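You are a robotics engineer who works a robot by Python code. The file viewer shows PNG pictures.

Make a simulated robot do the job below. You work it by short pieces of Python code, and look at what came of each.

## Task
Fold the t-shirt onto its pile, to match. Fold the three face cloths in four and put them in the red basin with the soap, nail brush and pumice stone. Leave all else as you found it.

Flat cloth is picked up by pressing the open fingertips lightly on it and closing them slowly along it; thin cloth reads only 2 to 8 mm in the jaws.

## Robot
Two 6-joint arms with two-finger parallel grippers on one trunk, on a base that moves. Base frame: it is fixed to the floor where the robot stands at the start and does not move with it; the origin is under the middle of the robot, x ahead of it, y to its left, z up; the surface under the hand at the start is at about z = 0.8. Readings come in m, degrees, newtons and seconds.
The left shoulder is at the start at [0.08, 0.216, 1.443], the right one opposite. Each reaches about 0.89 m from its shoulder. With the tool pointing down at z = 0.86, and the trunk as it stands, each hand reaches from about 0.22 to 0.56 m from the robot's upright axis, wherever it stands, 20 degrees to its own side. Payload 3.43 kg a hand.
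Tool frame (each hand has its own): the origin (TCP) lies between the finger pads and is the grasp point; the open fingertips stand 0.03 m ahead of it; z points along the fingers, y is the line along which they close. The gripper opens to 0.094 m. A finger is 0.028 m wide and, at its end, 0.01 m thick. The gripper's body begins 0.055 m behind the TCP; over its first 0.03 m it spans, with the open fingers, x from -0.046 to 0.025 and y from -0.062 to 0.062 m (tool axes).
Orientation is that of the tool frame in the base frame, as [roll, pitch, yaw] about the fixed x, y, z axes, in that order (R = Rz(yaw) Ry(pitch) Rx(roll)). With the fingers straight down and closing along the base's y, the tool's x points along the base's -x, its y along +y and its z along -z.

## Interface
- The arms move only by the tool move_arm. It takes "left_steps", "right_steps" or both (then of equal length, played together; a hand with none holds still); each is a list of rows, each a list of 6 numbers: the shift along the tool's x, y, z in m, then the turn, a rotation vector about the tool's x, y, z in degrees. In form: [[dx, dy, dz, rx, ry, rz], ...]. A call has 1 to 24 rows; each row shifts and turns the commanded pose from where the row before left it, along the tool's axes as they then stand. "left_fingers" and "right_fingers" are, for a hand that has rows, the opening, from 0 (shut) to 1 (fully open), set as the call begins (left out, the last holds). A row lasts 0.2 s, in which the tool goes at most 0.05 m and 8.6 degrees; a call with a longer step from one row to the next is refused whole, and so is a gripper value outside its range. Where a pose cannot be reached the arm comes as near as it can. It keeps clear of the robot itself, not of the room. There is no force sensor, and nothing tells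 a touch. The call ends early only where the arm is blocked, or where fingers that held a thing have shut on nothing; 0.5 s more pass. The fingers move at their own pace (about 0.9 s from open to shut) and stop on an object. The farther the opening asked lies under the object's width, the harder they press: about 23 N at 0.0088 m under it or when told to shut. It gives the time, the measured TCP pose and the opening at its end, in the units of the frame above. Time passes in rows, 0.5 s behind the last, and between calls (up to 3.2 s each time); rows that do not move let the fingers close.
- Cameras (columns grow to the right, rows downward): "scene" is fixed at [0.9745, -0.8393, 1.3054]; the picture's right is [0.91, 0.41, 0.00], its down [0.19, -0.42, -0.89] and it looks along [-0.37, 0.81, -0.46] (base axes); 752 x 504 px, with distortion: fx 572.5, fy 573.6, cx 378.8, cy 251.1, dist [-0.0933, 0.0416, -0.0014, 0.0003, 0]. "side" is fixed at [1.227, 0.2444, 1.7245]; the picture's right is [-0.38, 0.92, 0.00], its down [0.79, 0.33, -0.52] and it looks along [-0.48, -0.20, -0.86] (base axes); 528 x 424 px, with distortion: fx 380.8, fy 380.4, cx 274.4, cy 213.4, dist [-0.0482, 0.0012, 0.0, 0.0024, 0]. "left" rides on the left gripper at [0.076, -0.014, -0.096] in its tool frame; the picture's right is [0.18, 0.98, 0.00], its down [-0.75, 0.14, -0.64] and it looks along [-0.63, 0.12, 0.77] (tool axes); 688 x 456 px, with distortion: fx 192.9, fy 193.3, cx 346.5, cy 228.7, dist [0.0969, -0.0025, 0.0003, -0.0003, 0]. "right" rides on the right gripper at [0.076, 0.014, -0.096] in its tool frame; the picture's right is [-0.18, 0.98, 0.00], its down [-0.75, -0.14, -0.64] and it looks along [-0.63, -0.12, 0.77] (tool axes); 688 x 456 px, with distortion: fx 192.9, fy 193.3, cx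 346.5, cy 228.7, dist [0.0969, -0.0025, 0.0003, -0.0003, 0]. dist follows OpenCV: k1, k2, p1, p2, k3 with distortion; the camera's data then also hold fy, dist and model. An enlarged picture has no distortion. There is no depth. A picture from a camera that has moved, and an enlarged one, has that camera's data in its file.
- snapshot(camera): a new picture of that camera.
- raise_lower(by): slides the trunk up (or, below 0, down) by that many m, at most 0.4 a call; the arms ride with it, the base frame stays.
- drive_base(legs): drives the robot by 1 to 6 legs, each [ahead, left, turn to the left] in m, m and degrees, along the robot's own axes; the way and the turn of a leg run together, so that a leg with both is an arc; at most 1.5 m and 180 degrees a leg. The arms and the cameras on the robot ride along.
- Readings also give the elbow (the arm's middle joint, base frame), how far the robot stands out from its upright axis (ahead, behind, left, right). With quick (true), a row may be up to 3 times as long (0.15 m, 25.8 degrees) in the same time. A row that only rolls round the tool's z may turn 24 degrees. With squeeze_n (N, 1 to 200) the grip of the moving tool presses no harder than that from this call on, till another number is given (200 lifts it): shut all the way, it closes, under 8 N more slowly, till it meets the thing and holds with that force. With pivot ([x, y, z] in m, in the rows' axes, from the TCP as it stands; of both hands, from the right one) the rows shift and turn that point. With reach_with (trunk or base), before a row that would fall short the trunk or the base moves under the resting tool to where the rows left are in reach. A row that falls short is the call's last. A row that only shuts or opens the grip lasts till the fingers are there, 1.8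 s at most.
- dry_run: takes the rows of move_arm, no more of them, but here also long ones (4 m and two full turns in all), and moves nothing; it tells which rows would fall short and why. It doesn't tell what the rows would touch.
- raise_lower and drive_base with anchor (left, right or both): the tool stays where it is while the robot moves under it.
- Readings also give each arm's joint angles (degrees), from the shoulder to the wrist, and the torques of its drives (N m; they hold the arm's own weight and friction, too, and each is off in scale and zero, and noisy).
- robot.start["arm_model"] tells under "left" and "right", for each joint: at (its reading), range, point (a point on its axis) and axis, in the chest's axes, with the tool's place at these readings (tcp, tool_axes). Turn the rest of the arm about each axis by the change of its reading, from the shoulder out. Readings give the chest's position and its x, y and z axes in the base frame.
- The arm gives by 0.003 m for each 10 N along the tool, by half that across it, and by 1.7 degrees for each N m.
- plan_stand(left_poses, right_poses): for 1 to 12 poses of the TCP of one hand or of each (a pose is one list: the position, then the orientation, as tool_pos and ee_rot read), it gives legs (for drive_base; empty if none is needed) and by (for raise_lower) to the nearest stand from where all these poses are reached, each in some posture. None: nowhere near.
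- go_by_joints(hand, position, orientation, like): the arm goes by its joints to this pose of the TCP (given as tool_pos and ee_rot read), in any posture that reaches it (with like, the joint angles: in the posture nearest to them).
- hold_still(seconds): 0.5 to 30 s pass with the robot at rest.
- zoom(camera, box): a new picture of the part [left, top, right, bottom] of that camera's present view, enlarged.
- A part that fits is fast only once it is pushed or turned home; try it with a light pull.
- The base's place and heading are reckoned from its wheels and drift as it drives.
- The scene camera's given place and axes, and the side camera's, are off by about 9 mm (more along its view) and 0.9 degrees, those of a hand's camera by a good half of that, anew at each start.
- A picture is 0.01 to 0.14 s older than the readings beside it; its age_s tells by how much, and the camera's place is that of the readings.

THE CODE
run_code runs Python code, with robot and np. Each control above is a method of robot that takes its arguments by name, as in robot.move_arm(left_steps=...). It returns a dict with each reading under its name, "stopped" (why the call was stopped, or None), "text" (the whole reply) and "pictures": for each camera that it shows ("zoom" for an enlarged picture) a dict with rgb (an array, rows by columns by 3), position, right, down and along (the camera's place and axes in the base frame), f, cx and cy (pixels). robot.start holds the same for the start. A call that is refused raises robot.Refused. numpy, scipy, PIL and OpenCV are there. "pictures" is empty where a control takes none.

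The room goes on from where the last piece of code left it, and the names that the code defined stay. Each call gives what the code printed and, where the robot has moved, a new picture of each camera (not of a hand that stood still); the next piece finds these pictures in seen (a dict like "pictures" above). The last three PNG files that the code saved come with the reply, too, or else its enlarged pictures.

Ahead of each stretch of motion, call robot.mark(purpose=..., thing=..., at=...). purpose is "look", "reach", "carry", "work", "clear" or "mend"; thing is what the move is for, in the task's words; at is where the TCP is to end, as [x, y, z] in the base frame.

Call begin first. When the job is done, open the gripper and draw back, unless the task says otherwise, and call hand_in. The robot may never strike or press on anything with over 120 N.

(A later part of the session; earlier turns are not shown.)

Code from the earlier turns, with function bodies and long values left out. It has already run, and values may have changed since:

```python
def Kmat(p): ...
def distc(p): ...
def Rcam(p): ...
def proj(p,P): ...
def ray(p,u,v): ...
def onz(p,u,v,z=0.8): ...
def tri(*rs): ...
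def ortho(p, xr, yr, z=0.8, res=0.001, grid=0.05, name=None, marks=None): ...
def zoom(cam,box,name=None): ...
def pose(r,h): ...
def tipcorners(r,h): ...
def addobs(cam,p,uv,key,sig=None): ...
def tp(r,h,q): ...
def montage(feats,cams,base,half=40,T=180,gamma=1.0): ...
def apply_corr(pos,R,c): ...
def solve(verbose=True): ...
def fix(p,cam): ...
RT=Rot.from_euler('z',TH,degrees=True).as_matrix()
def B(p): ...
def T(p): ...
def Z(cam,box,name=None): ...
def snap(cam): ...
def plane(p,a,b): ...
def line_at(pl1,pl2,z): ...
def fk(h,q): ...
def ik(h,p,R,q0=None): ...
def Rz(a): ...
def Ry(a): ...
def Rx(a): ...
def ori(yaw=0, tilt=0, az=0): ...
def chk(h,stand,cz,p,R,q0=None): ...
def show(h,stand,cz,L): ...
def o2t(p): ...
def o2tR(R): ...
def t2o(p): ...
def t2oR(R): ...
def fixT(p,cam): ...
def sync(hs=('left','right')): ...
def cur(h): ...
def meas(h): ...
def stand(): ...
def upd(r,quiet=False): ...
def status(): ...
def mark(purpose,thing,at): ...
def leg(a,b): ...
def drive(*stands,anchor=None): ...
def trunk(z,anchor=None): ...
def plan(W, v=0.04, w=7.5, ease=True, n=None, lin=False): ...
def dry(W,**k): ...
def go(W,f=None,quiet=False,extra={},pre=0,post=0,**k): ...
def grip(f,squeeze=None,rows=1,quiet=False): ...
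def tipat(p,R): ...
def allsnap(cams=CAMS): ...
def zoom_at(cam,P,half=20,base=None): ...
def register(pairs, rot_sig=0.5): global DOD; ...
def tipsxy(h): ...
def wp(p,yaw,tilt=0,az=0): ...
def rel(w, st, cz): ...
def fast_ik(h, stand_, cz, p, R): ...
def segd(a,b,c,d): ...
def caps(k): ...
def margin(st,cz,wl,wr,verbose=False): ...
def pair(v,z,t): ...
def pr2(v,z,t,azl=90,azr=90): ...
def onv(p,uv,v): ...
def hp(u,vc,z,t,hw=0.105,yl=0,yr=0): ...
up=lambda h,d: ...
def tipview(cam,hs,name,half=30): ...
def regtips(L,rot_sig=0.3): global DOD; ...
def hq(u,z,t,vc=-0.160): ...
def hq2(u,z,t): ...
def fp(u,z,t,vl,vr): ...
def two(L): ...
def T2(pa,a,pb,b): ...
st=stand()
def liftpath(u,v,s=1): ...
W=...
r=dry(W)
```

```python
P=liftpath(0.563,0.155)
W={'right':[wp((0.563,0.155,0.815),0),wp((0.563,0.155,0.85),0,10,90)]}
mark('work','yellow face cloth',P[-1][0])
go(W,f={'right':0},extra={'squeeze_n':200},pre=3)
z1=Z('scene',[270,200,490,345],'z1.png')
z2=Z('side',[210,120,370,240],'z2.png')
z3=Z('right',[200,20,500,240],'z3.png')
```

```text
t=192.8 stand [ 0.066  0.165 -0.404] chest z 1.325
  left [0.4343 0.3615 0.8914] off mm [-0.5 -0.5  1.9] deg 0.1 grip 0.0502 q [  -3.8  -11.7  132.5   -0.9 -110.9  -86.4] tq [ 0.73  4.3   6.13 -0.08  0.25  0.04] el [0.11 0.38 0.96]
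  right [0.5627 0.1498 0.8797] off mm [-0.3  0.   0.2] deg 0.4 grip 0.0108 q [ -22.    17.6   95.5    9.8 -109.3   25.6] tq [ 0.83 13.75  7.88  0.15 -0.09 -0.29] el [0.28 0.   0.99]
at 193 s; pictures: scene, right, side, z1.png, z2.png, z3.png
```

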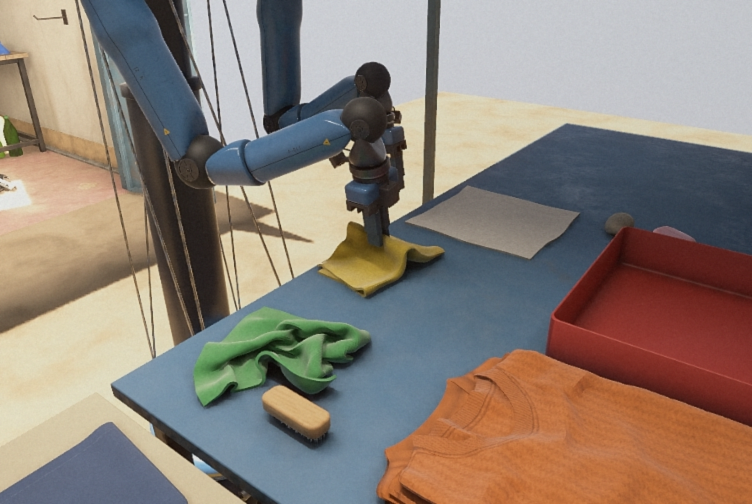

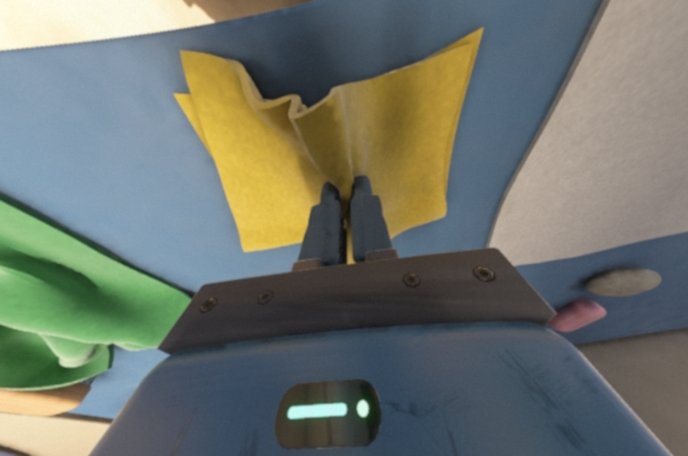

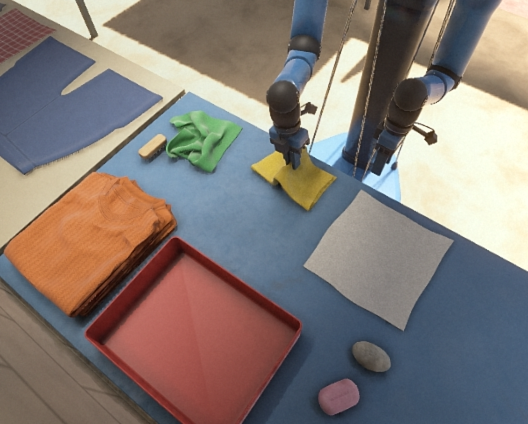

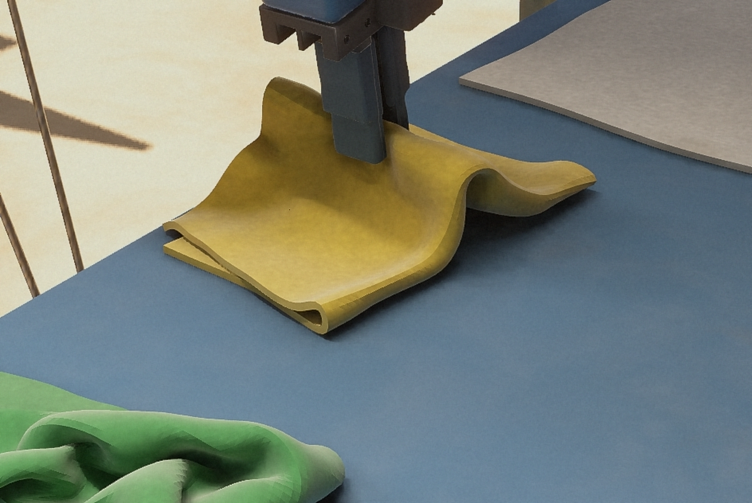

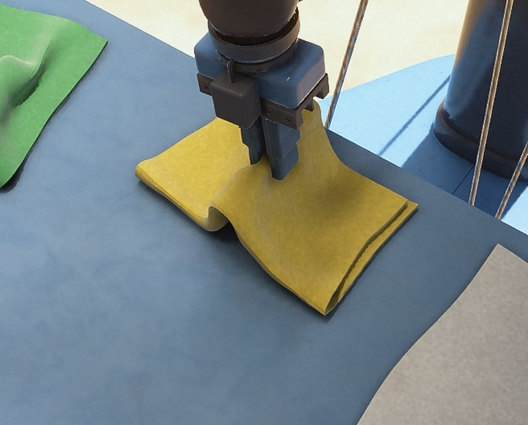

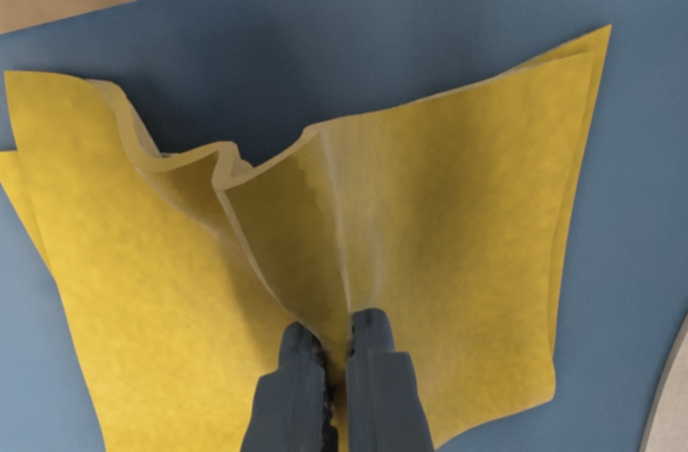

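```python
P=[wp((0.563,0.155,0.89),-4,22,86),wp((0.563,0.155,0.93),-25,32,65),wp((0.575,0.155,0.97),-62,42,28),wp((0.62,0.155,1.01),-90,50,0)]
print([round(float(margin(stand(),1.325,None,w)),3) for w in P])
W={'right':P}
r=dry(W); print(r['text'][:300])
if 'every row' in r['text']:
    mark('work','yellow face cloth',P[-1][0])
    go(W)
    z1=Z('scene',[280,110,520,270],'z1.png')
    z2=Z('side',[210,80,370,200],'z2.png')
```

```text
[0.017, 0.045, 0.037, 0.031]
15 rows: every row is in reach
every row is in reach
t=196.2 stand [ 0.066  0.165 -0.404] chest z 1.325
  left [0.4343 0.3617 0.8911] off mm [-0.5 -0.3  1.6] deg 0.2 grip 0.0502 q [  -3.8  -11.8  132.5   -0.9 -110.9  -86.4] tq [0.79 4.81 6.05 0.01 0.17 0.  ] el [0.11 0.38 0.96]
  right [0.5967 0.1555 1.0303] off mm [-0.3  0.5  1. ] deg 0.3 grip 0.0099 q [-35.4  10.3 122.  -26.3 -88.  115.2] tq [ 0.86 11.84  7.55 -0.44  0.73 -0.2 ] el [0.23 0.01 0.97]
at 197 s; pictures: scene, right, side, z1.png, z2.png
```

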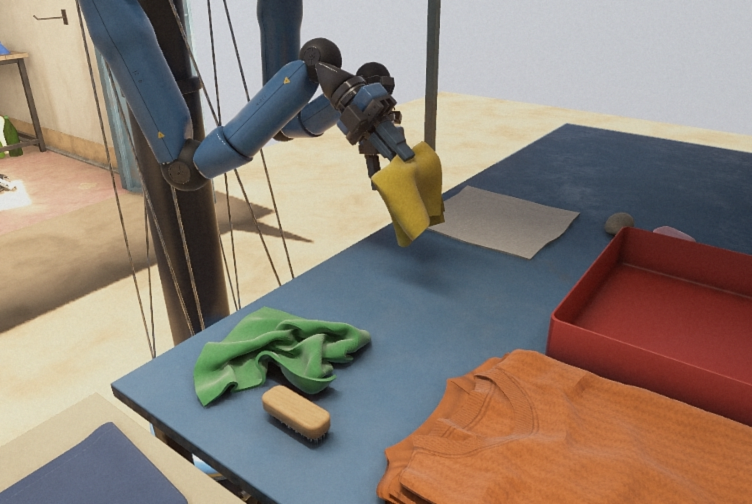

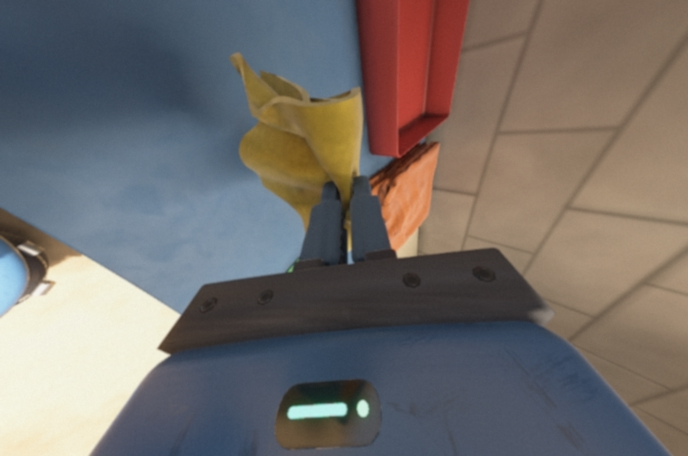

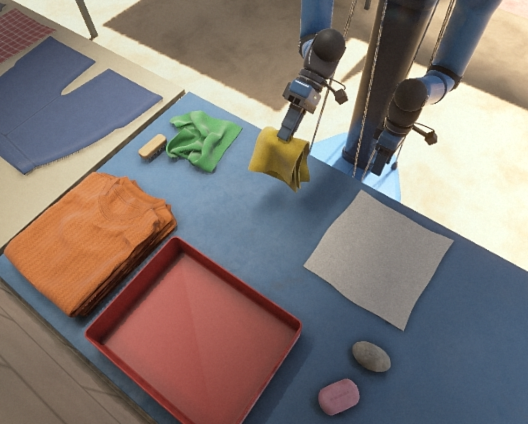

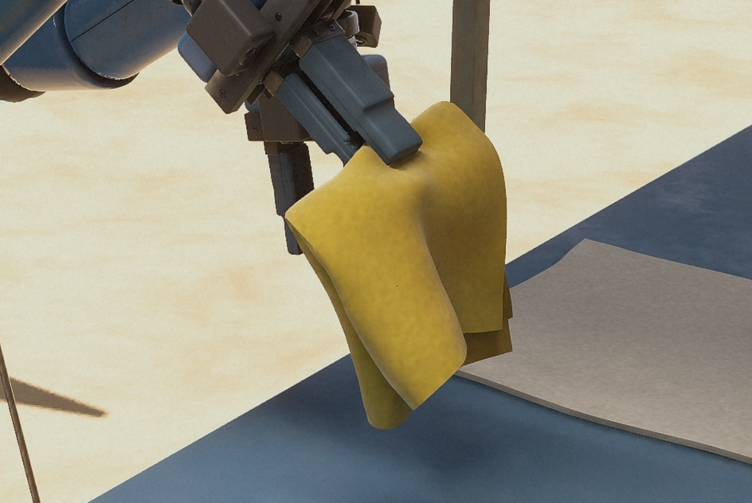

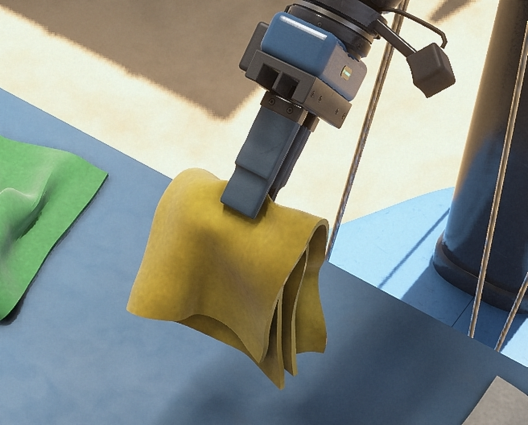

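```python
def T2(pa,a,pb,b): return tri(ray(pa,*a),ray(pb,*b))
for p in [(380,428),(415,408),(466,358),(286,215)]:
    print(p,onv(z1,p,0.09))
print(T2(z1,(415,408),z2,(128,312)))
print(T2(z1,(512,350),z2,(283,388)))
mark('carry','yellow face cloth',(0.80,0.41,1.03))
drive((0.262,0.415,0))
```

```text
(380, 428) [0.6549 0.09   0.8899]
(415, 408) [0.6765 0.09   0.9076]
(466, 358) [0.706  0.09   0.9434]
(286, 215) [0.5944 0.09   0.9959]
(array([0.6795, 0.0884, 0.9076]), [0.002041721979007298, 0.002041721979007105])
(array([0.6582, 0.2234, 0.8873]), [0.001282115010647023, 0.001282115010647152])
t=199.8 stand [0.264 0.418 0.396] chest z 1.325
  left [0.6329 0.6189 0.8911] off mm [0. 0. 0.] deg 0.0 grip 0.0502 q [  -3.9  -12.   132.7   -1.  -110.5  -86.4] tq [ 0.73  4.83  6.01  0.    0.16 -0.02] el [0.31 0.64 0.96]
  right [0.798  0.4142 1.0295] off mm [0. 0. 0.] deg 0.0 grip 0.0099 q [-35.3  10.2 122.  -26.2 -87.9 115.1] tq [ 0.47 11.85  7.97 -0.47  0.8  -0.17] el [0.43 0.26 0.97]
at 200 s; pictures: scene, right, left, side
```

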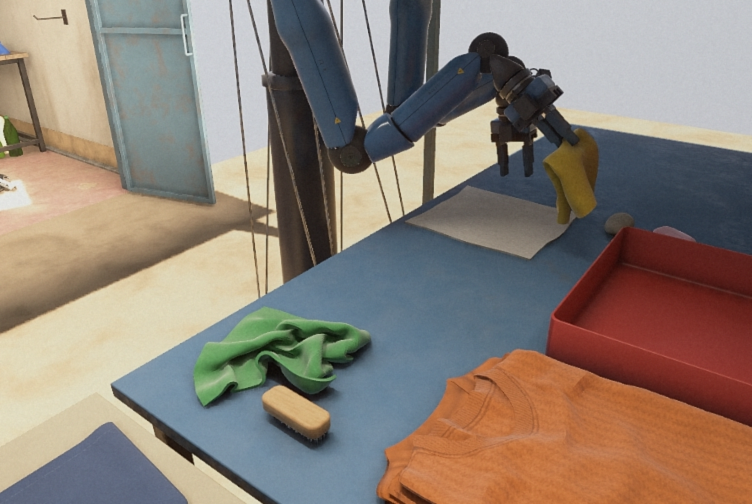

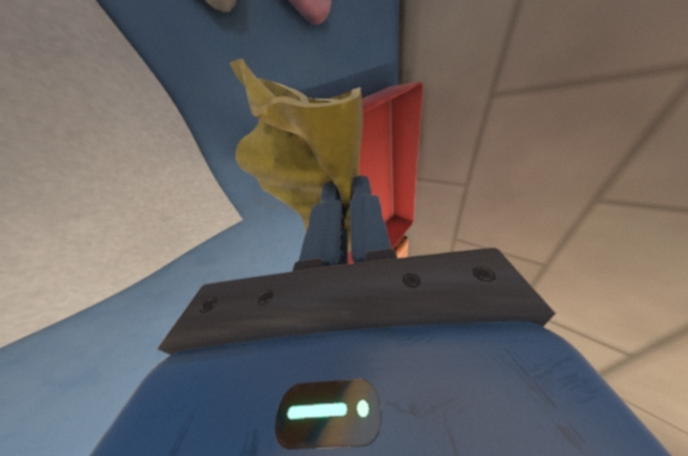

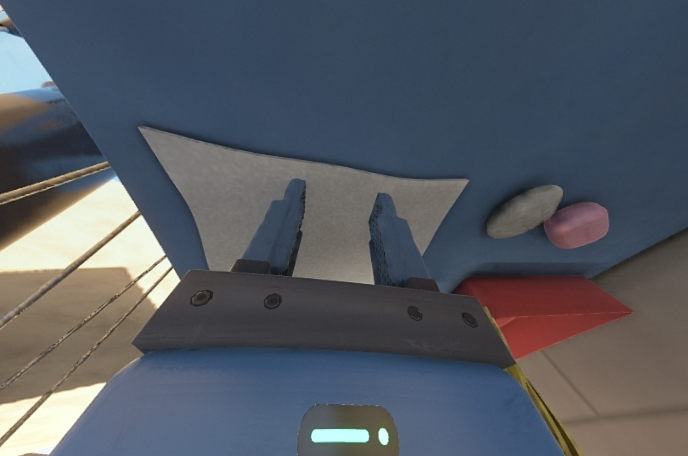

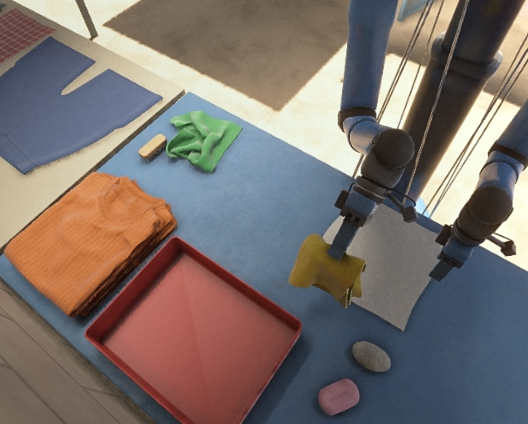

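```python
zl=Z('left',[120,105,180,145],'z1.png'); zl2=Z('left',[435,160,495,200],'z2.png'); zr=Z('right',[205,195,265,235],'z3.png')
```

```text
at 201 s; pictures: z1.png, z2.png, z3.png
```

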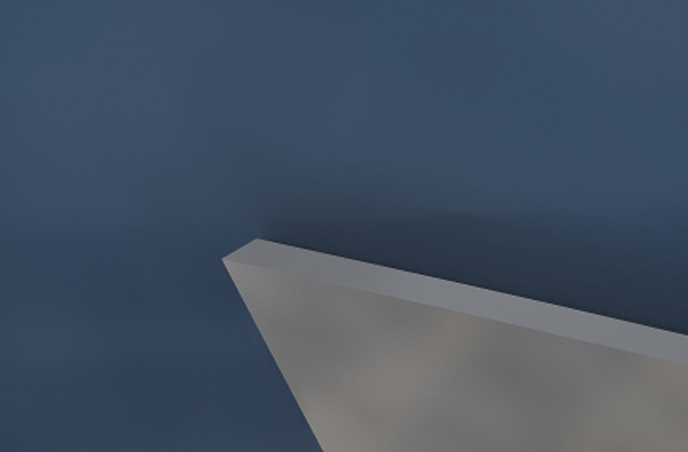

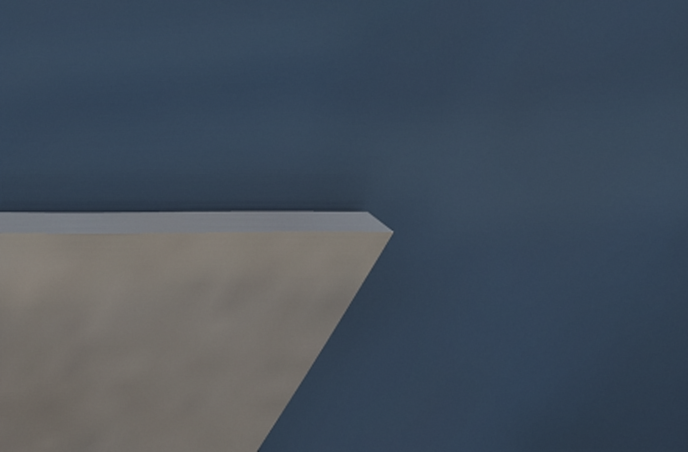

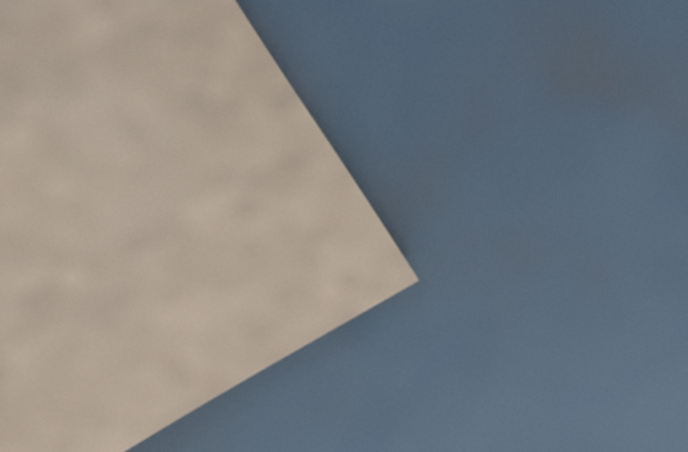

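```python
a=onz(zl,222,259,0.804);b=onz(zl2,394,232,0.804);c=onz(zr,419,280,0.804)
print(a,b,c)
pairs=[(a[:2],(0.4958,0.6229)),(b[:2],(0.7883,0.6154)),(c[:2],(0.786,0.334))]
print(register(pairs))
print(stand()); status()
zb=Z('side',[70,225,320,424])
ortho(zb,(0.88,1.28),(0.0,0.48),z=0.876,name='o1.png',res=0.0006,grid=0.05)
ortho(zb,(0.88,1.28),(0.0,0.48),z=0.803,name='o2.png',res=0.0006,grid=0.05)
```

```text
[0.5032 0.6303 0.804 ] [0.7975 0.6218 0.804 ] [0.7949 0.338  0.804 ]
shift [-0.0085 -0.0059  0.1323] res mm [-1.4  1.   0.5  0.7  0.9 -1.7] DOD [ 0.0028 -0.0035  0.4786]
None
[0.2561 0.4114 0.5286]
t=199.8 stand [0.256 0.411 0.529] chest z 1.325
  left [0.6242 0.6128 0.8911] off mm [0. 0. 0.] deg 0.0 grip 0.0502 q [  -3.9  -12.   132.7   -1.  -110.5  -86.4] tq [ 0.73  4.83  6.01  0.    0.16 -0.02] el [0.3  0.63 0.96]
  right [0.7898 0.4085 1.0295] off mm [0. 0. 0.] deg 0.0 grip 0.0099 q [-35.3  10.2 122.  -26.2 -87.9 115.1] tq [ 0.47 11.85  7.97 -0.47  0.8  -0.17] el [0.42 0.25 0.98]
at 201 s; pictures: o1.png, o2.png
```

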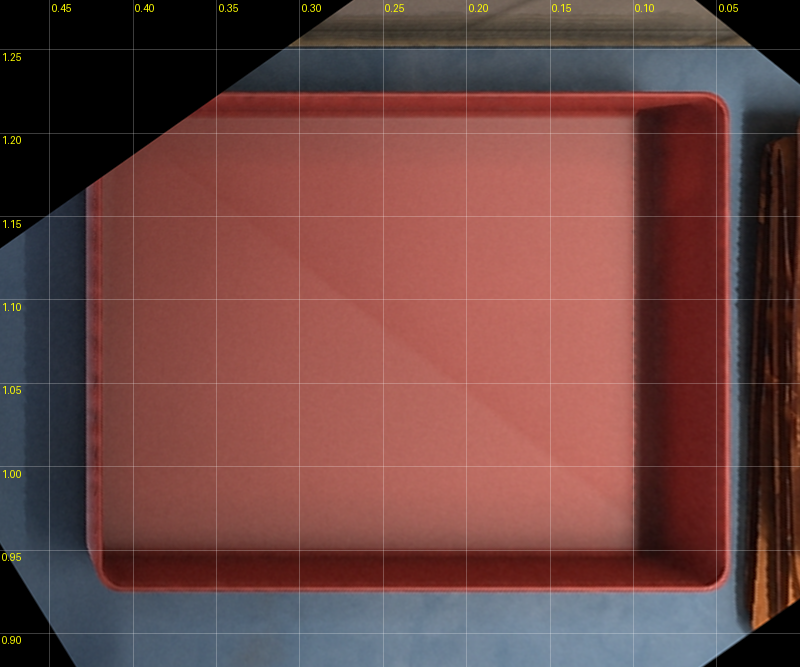

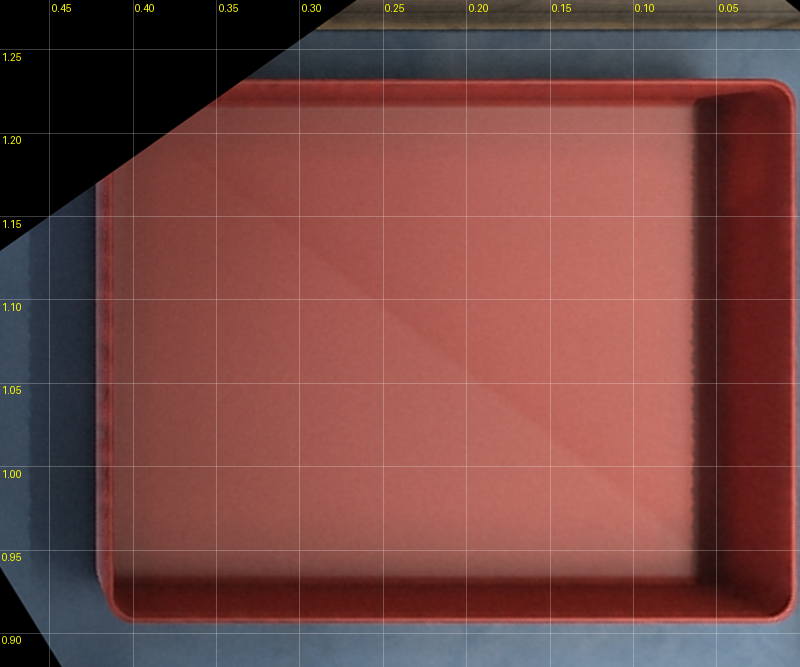

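```python
vv=0.147
A=[wp((0.92,0.29,1.025),-90,53,0),wp((1.04,0.18,1.01),-90,57,0),wp((1.125,vv,0.975),-90,60,0),wp((1.142,vv,0.945),-90,60,0)]
B=[wp((1.135,vv,0.92),-90,57,0),wp((1.115,vv,0.888),-90,52,0),wp((1.092,vv,0.856),-90,46,0),wp((1.07,vv,0.830),-90,39,0)]
print([round(float(margin(stand(),1.325,None,w)),3) for w in A+B])
r=dry({'right':A+B}); print(r['text'][:600])
```

```text
[0.089, 0.167, 0.145, 0.091, 0.077, 0.079, 0.079, 0.072]
16 rows: every row is in reach
every row is in reach
at 201 s; pictures: scene, side
```

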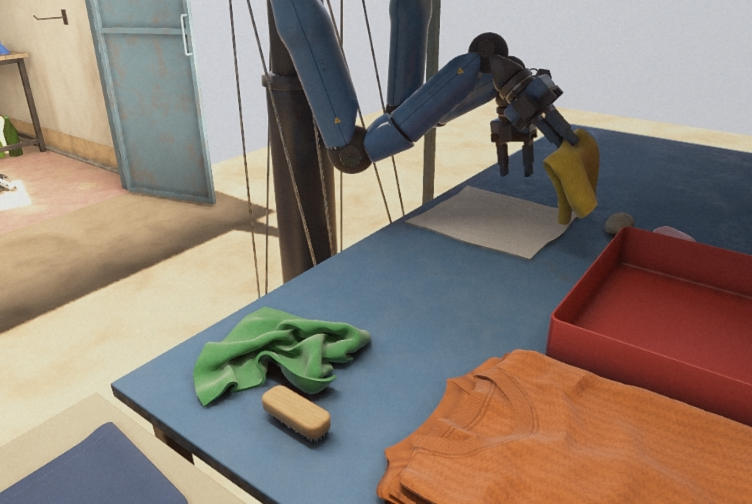

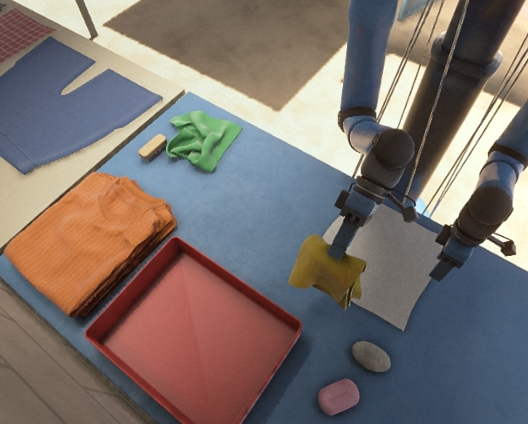

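```python
A=[wp((0.92,0.29,1.025),-90,52,0),wp((1.04,0.18,1.01),-90,54,0),wp((1.12,vv,0.975),-90,55,0),wp((1.136,vv,0.94),-90,55,0)]
print([round(float(margin(stand(),1.325,None,w)),3) for w in A])
mark('carry','yellow face cloth',B[-1][0])
go({'right':A})
z1=Z('scene',[552,200,752,400],'z1.png')
z2=Z('side',[80,240,260,384],'z2.png')
```

```text
[0.091, 0.173, 0.146, 0.091]
Traceback (most recent call last):
  File "code111", line 3, in <module>
    mark('carry','yellow face cloth',B[-1][0])
    ~~~~^^^^^^^^^^^^^^^^^^^^^^^^^^^^^^^^^^^^^^
  File "code16", line 35, in mark
    def mark(purpose,thing,at): robot.mark(purpose=purpose,thing=thing,at=[float(x) for x in t2o(at)])
                                                                                             ~~~^^^^
  File "code16", line 6, in t2o
    def t2o(p): return B(Rz(-DOD[2])@(np.array(p,float)-[DOD[0],DOD[1],0]))
                       ~^^^^^^^^^^^^^^^^^^^^^^^^^^^^^^^^^^^^^^^^^^^^^^^^^^^
TypeError: 'list' object is not callable
at 201 s; pictures: none, as the robot has not moved
```

```python
import types,builtins
LAY=B; APP=A
used={}
def names(co):
    s=set(co.co_names)
    for c in co.co_consts:
        if hasattr(c,'co_names'): s|=names(c)
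    return s
for k_,f_ in list(globals().items()):
    if isinstance(f_,types.FunctionType) and f_.__code__.co_filename.startswith('code'):
        for n_ in names(f_.__code__):
            if n_ in globals() and len(n_)<=3: used.setdefault(n_,[]).append(k_)
for n_,v_ in used.items(): print(n_,type(globals()[n_]).__name__,v_[:8])
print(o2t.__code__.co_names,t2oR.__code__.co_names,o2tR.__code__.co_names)
```

```text
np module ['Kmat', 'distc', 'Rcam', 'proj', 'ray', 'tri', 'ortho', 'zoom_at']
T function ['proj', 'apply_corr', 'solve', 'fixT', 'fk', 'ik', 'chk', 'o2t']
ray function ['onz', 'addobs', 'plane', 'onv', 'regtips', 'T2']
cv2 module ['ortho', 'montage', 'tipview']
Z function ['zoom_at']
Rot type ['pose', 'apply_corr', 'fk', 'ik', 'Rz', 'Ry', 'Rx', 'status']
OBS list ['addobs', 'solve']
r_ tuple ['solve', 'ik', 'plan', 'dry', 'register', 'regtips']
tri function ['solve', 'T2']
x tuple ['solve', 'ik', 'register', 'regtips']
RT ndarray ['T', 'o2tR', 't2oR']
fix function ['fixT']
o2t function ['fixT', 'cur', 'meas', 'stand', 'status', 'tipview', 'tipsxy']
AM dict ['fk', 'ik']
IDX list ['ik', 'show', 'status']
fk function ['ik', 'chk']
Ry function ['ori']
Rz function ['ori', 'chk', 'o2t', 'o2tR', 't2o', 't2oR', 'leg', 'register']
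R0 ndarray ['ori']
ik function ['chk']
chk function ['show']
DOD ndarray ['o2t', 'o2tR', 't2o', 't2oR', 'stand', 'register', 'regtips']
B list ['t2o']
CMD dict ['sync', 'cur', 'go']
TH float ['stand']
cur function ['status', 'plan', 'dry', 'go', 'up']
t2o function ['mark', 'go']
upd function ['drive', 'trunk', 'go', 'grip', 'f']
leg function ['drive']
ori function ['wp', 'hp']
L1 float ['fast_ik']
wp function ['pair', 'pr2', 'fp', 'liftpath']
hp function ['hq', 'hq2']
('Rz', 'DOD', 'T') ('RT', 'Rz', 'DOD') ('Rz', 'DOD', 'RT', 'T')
at 201 s; pictures: none, as the robot has not moved
```

```python
_M=np.array([T(np.eye(3)[i]) for i in range(3)]).T; print(_M,T(np.zeros(3)),RT)
_Mi=np.linalg.inv(_M)
def B(p): return _Mi@np.array(p,float)
print(o2t(t2o([0.5,0.2,0.9])))
assert np.allclose(o2t(t2o([0.5,0.2,0.9])),[0.5,0.2,0.9])
mark('carry','yellow face cloth',LAY[-1][0])
go({'right':APP})
z1=Z('scene',[552,200,752,400],'z1.png')
z2=Z('side',[80,240,260,384],'z2.png')
```

```text
[[ 0.9772 -0.2122  0.    ]
 [ 0.2122  0.9772  0.    ]
 [ 0.      0.      1.    ]] [0. 0. 0.] [[ 0.9772  0.2122  0.    ]
 [-0.2122  0.9772 -0.    ]
 [-0.      0.      1.    ]]
[0.5 0.2 0.9]
t=204.3 stand [0.256 0.411 0.529] chest z 1.325
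  left [0.6242 0.6126 0.8911] off mm [ 0.  -0.2  0. ] deg 0.0 grip 0.0502 q [  -3.9  -12.   132.7   -1.1 -110.5  -86.4] tq [ 0.48  4.92  6.12 -0.02  0.16  0.03] el [0.3  0.63 0.96]
  right [1.111  0.1477 0.9566] off mm [-0.4  0.7 -0.6] deg 0.3 grip 0.0099 q [  5.   46.2  45.8   6.4 -37.4  82.4] tq [ 0.35 22.39  9.22 -0.05  1.06 -0.17] el [0.63 0.17 1.1 ]
at 205 s; pictures: scene, right, side, z1.png, z2.png
```

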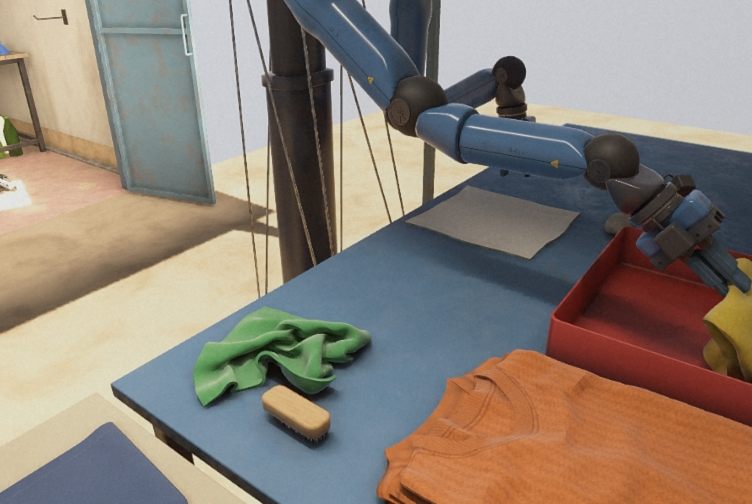

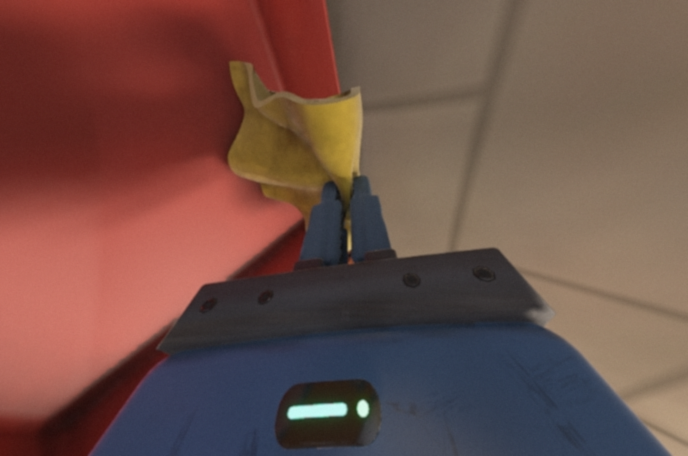

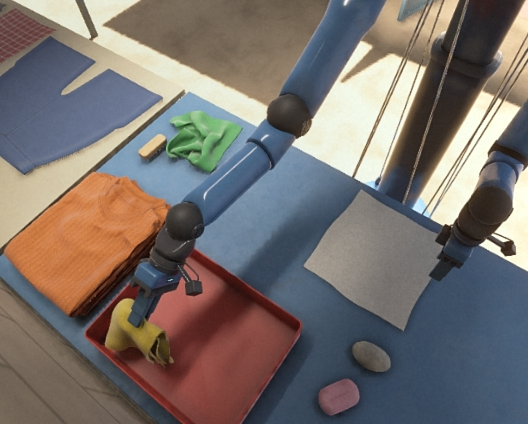

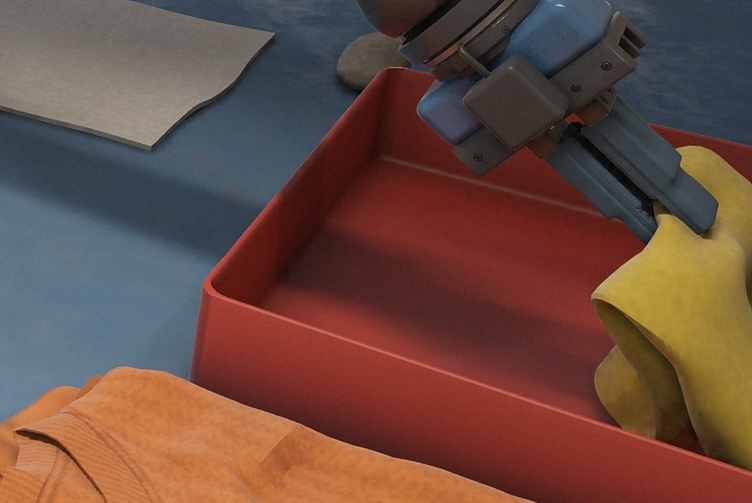

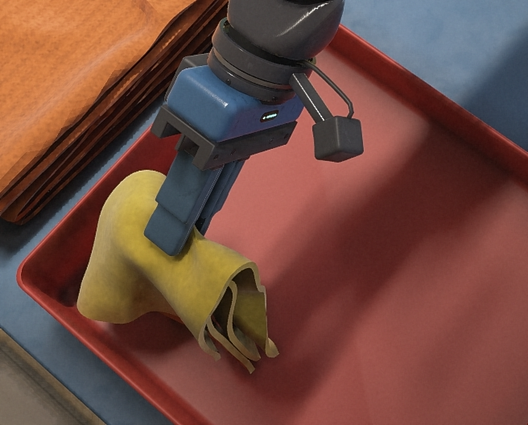

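```python
LAY=[wp((1.132,vv,0.922),-90,55,0),wp((1.105,vv,0.903),-90,53,0),wp((1.085,vv,0.878),-90,48,0)]
print([round(float(margin(stand(),1.325,None,w)),3) for w in LAY])
go({'right':LAY})
z1=Z('scene',[552,230,752,430],'z1.png')
z2=Z('side',[80,240,260,384],'z2.png')
z3=Z('right',[180,20,480,260],'z3.png')
```

```text
[0.082, 0.116, 0.121]
t=205.9 stand [0.256 0.411 0.529] chest z 1.325
  left [0.6244 0.6127 0.891 ] off mm [ 0.2 -0.2 -0.1] deg 0.0 grip 0.0502 q [  -3.9  -12.   132.7   -1.1 -110.5  -86.4] tq [ 0.72  4.91  6.25 -0.04  0.15 -0.01] el [0.3  0.63 0.96]
  right [1.0625 0.1475 0.8972] off mm [-0.2  0.5 -0.9] deg 0.4 grip 0.0097 q [  5.3  38.3  53.1   5.6 -43.3  82.7] tq [ 0.52 20.68  8.66  0.05  0.77 -0.16] el [0.59 0.17 1.06]
at 206 s; pictures: scene, right, side, z1.png, z2.png, z3.png
```

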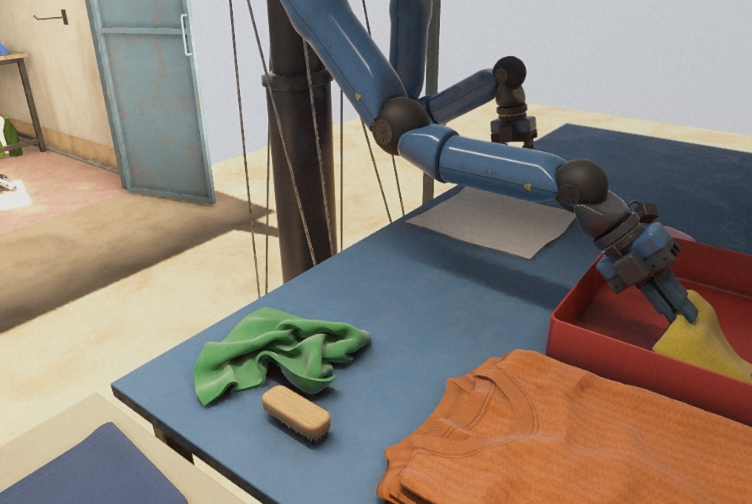

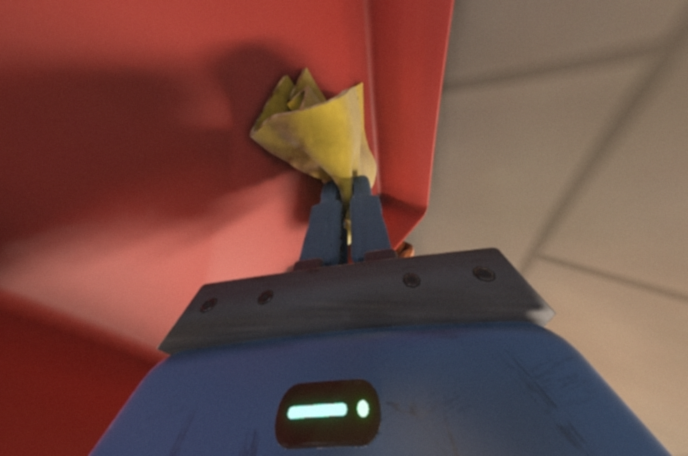

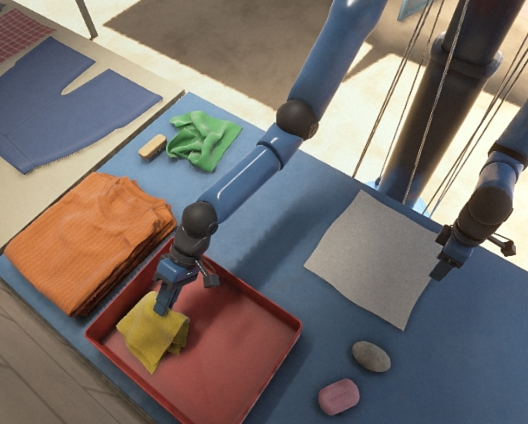

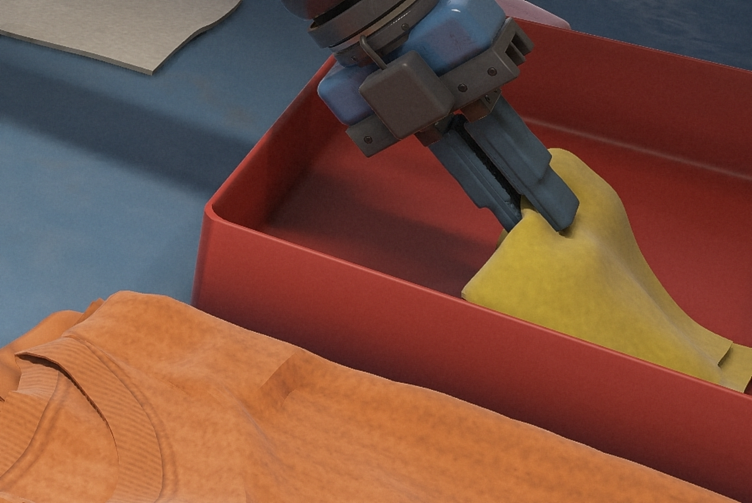

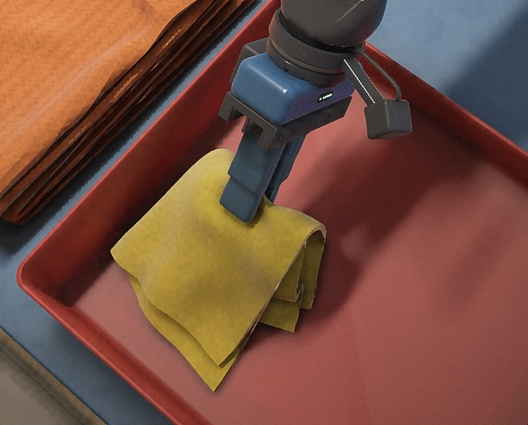

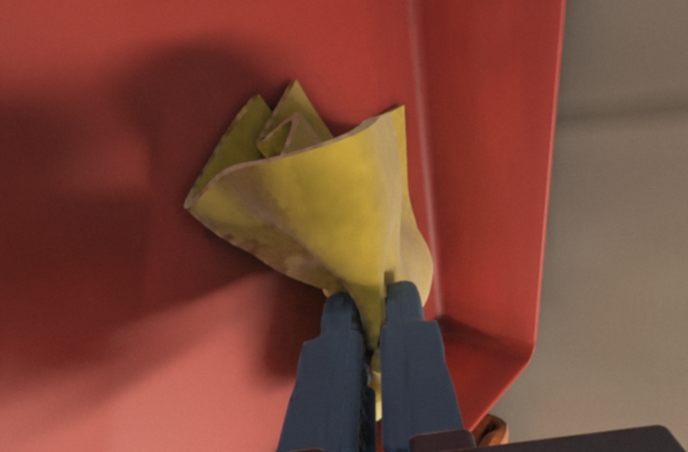

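```python
z1=Z('side',[145,305,205,380],'z1.png')
z2=Z('right',[240,55,380,175],'z2.png')
ortho(Z('side',[100,280,220,400]),(1.0,1.24),(0.04,0.30),z=0.806,name='o1.png',res=0.0004,grid=0.025,marks=tipsxy('right'))
```

```text
at 206 s; pictures: z1.png, z2.png, o1.png
```

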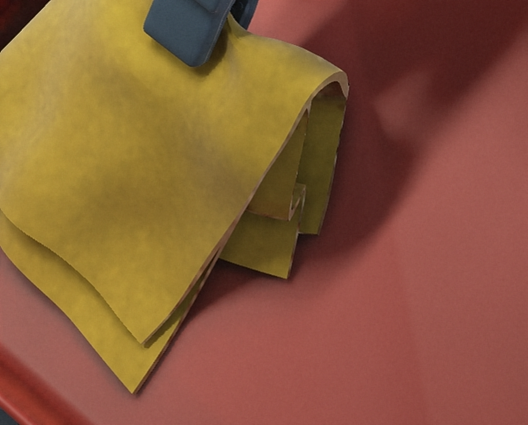

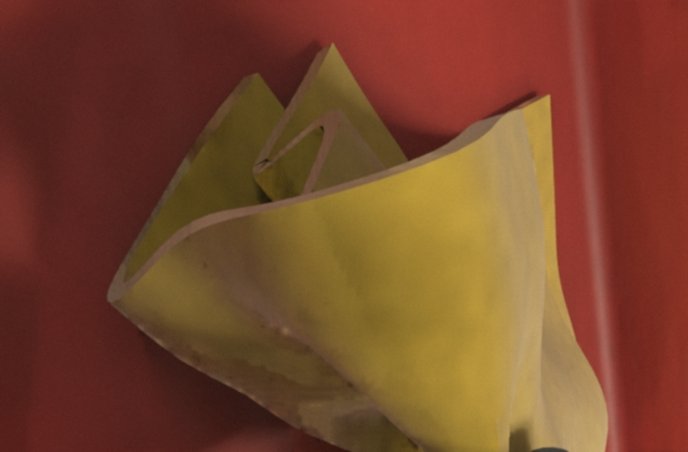

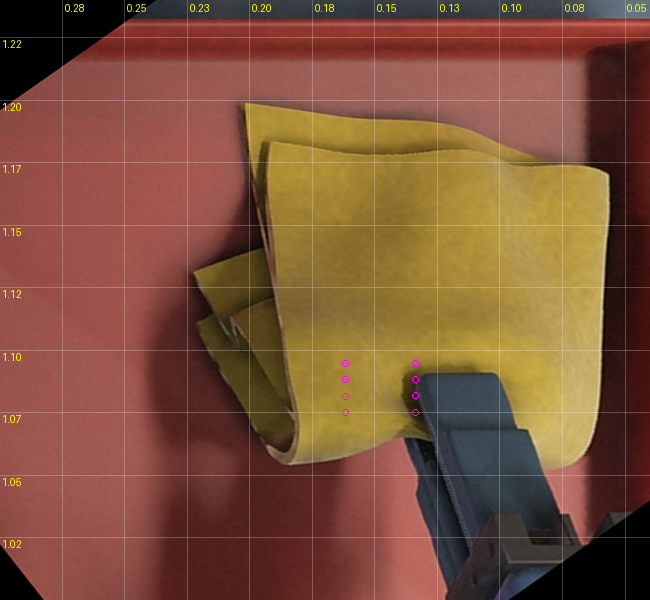

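```python
for nm,(a_,b_) in dict(ridge=((347,85),(110,295)),outer=((318,233),(255,75)),z_corner=((289,278),(332,45)),zb1=((291,218),(333,113)),zb2=((303,187),(258,165)),top2=((133,393),(549,96)),top1=((144,345),(520,110))).items():
    print(nm,T2(z1,a_,z2,b_))
```

```text
ridge (array([1.0595, 0.1956, 0.8219]), [0.0005274066115750981, 0.000527406611575141])
outer (array([1.1112, 0.2202, 0.8066]), [0.0017025091400368856, 0.0017025091400369467])
z_corner (array([1.1313, 0.2222, 0.8072]), [0.0020954194960932115, 0.002095419496093253])
zb1 (array([1.1136, 0.2123, 0.8244]), [0.0020398210019429534, 0.0020398210019430376])
zb2 (array([1.1009, 0.206 , 0.8144]), [0.0007506124727211118, 0.0007506124727211811])
top2 (array([1.1989, 0.2012, 0.8075]), [0.0019704458902603857, 0.0019704458902603463])
top1 (array([1.1825, 0.1976, 0.8127]), [0.0016320923286309913, 0.0016320923286310379])
at 206 s; pictures: none, as the robot has not moved
```

```python
for cz in (1.325,1.305):
  for u_,z_ in [(1.16,0.96),(1.17,0.96),(1.18,0.96),(1.16,0.94),(1.17,0.94),(1.18,0.94)]:
    print(cz,u_,z_,[round(float(margin(stand(),cz,None,wp((u_,vv,z_),-90,t,0))),3) for t in (45,50,55,60,65,70)])
print([round(float(margin(stand(),1.325,None,wp((u_,vv,z_),-90,t,0))),3) for u_,z_,t in [(1.13,0.93,52),(1.095,0.905,45),(1.065,0.87,38),(1.04,0.832,30)]])
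```

```text
1.325 1.16 0.96 [-1.0, 0.02, 0.047, 0.061, 0.066, 0.064]
1.325 1.17 0.96 [-1.0, -1.0, 0.001, 0.026, 0.034, 0.032]
1.325 1.18 0.96 [-1.0, -1.0, -1.0, -1.0, -1.0, -1.0]
1.325 1.16 0.94 [-1.0, -1.0, 0.016, 0.033, 0.038, 0.033]
1.325 1.17 0.94 [-1.0, -1.0, -1.0, -1.0, -0.023, -1.0]
1.325 1.18 0.94 [-1.0, -1.0, -1.0, -1.0, -1.0, -1.0]
1.305 1.16 0.96 [-0.0, 0.046, 0.069, 0.081, 0.087, 0.087]
1.305 1.17 0.96 [-1.0, -0.004, 0.036, 0.054, 0.062, 0.062]
1.305 1.18 0.96 [-1.0, -1.0, -1.0, 0.013, 0.027, 0.027]
1.305 1.16 0.94 [-1.0, 0.02, 0.047, 0.061, 0.066, 0.064]
1.305 1.17 0.94 [-1.0, -1.0, 0.001, 0.026, 0.034, 0.032]
1.305 1.18 0.94 [-1.0, -1.0, -1.0, -1.0, -1.0, -1.0]
[0.088, 0.118, 0.12, 0.098]
at 206 s; pictures: none, as the robot has not moved
```

```python
UP=[wp((1.095,vv,0.92),-90,50,0),wp((1.125,vv,0.96),-90,54,0),wp((1.162,vv,0.962),-90,60,0)]
r=dry({'right':UP}); print(r['text'][:200])
if 'every row' in r['text']:
    mark('mend','yellow face cloth',UP[-1][0])
    go({'right':UP})
    z1=Z('side',[90,275,200,385],'z1.png')
    z2=Z('right',[190,20,420,240],'z2.png')
    z3=Z('scene',[652,230,752,430],'z3.png')
```

```text
5 rows: every row is in reach
every row is in reach
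t=207.5 stand [0.256 0.411 0.429] chest z 1.325
  left [0.6239 0.6126 0.8912] off mm [-0.3 -0.2  0.1] deg 0.0 grip 0.0502 q [  -3.9  -12.   132.7   -1.1 -110.5  -86.4] tq [ 0.58  5.22  6.01 -0.05  0.24  0.  ] el [0.3  0.63 0.96]
  right [1.135  0.1485 0.9768] off mm [-1.   1.5 -0.2] deg 0.2 grip 0.0097 q [  4.8  50.7  38.    7.6 -29.2  81.3] tq [ 0.81 22.59  9.41  0.1   1.   -0.24] el [0.64 0.17 1.12]
at 208 s; pictures: scene, right, side, z1.png, z2.png, z3.png
```

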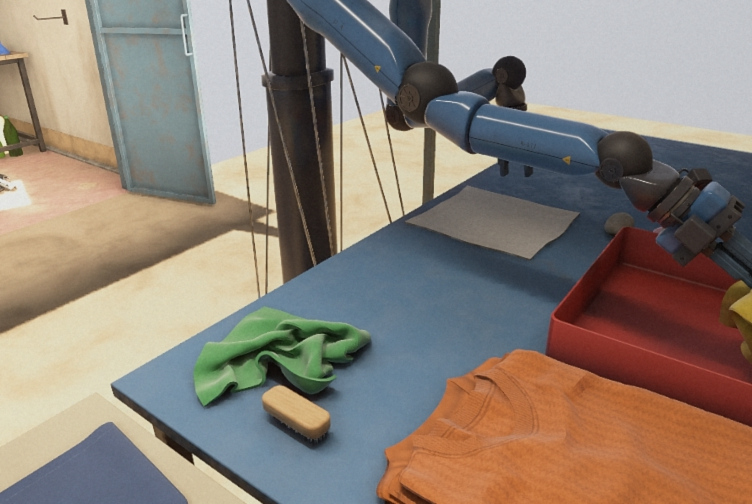

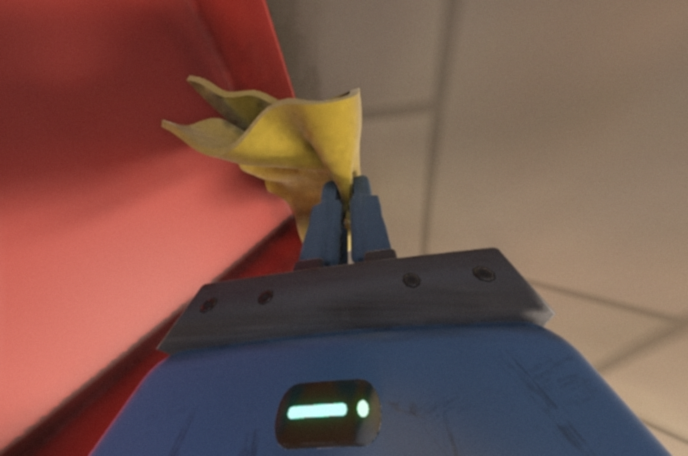

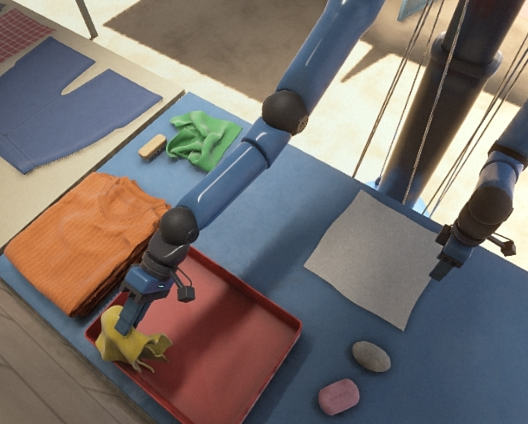

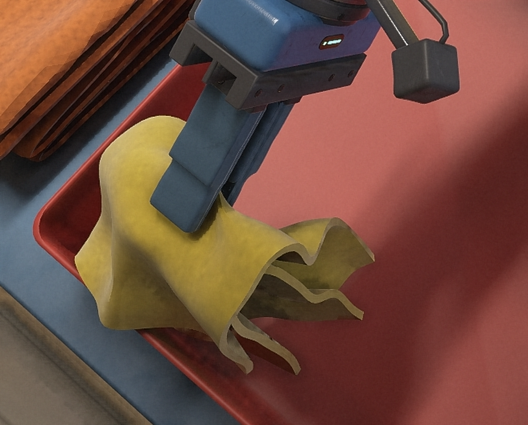

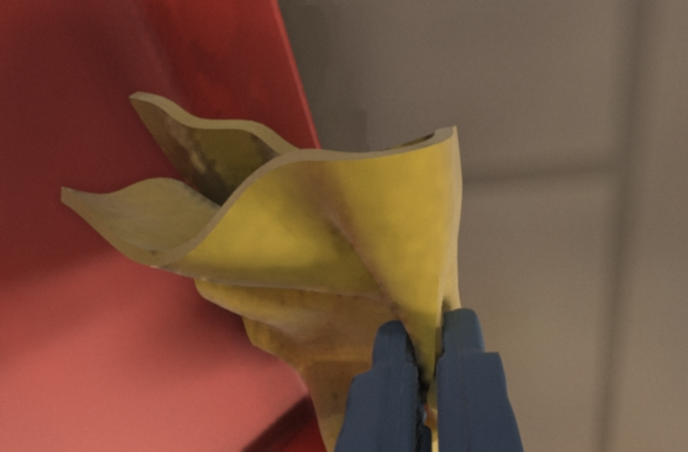

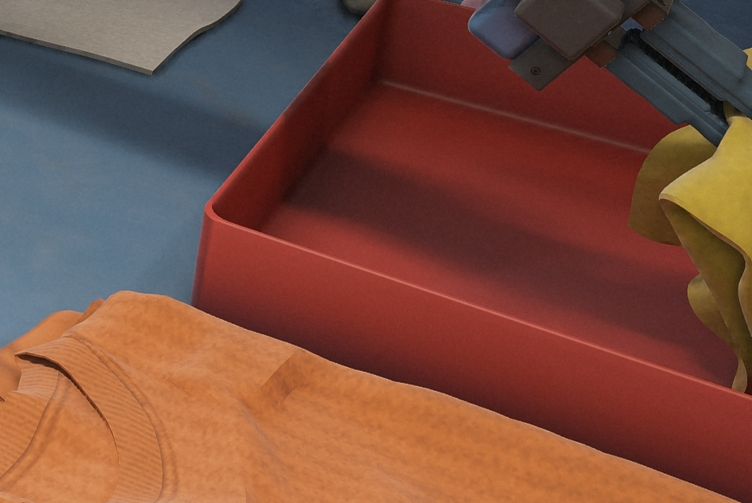

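```python
for nm,(a_,b_) in dict(c4=((374,260),(62,195)),c3=((362,318),(131,97)),ridge=((295,250),(290,152)),bulge=((335,220),(160,267))).items():
    print(nm,T2(z1,a_,z2,b_))
for p in [(299,372),(249,372)]:
    print(p,onz(z1,*p,0.84))
print('scene flute',onv(z3,(688,290),0.13),onv(z3,(630,228),0.21))
```

```text
c4 (array([1.1233, 0.2147, 0.8684]), [0.0023492689851650614, 0.0023492689851646797])
c3 (array([1.1506, 0.2333, 0.88  ]), [0.0034458063164890767, 0.003445806316489062])
ridge (array([1.1426, 0.2097, 0.9494]), [0.0025940534124383324, 0.0025940534124384673])
bulge (array([1.12  , 0.1956, 0.9075]), [0.0020541844172948767, 0.0020541844172949192])
(299, 372) [1.1911 0.2146 0.84  ]
(249, 372) [1.2074 0.1915 0.84  ]
scene flute [1.1535 0.13   0.8733] [1.1207 0.21   0.855 ]
at 208 s; pictures: none, as the robot has not moved
```

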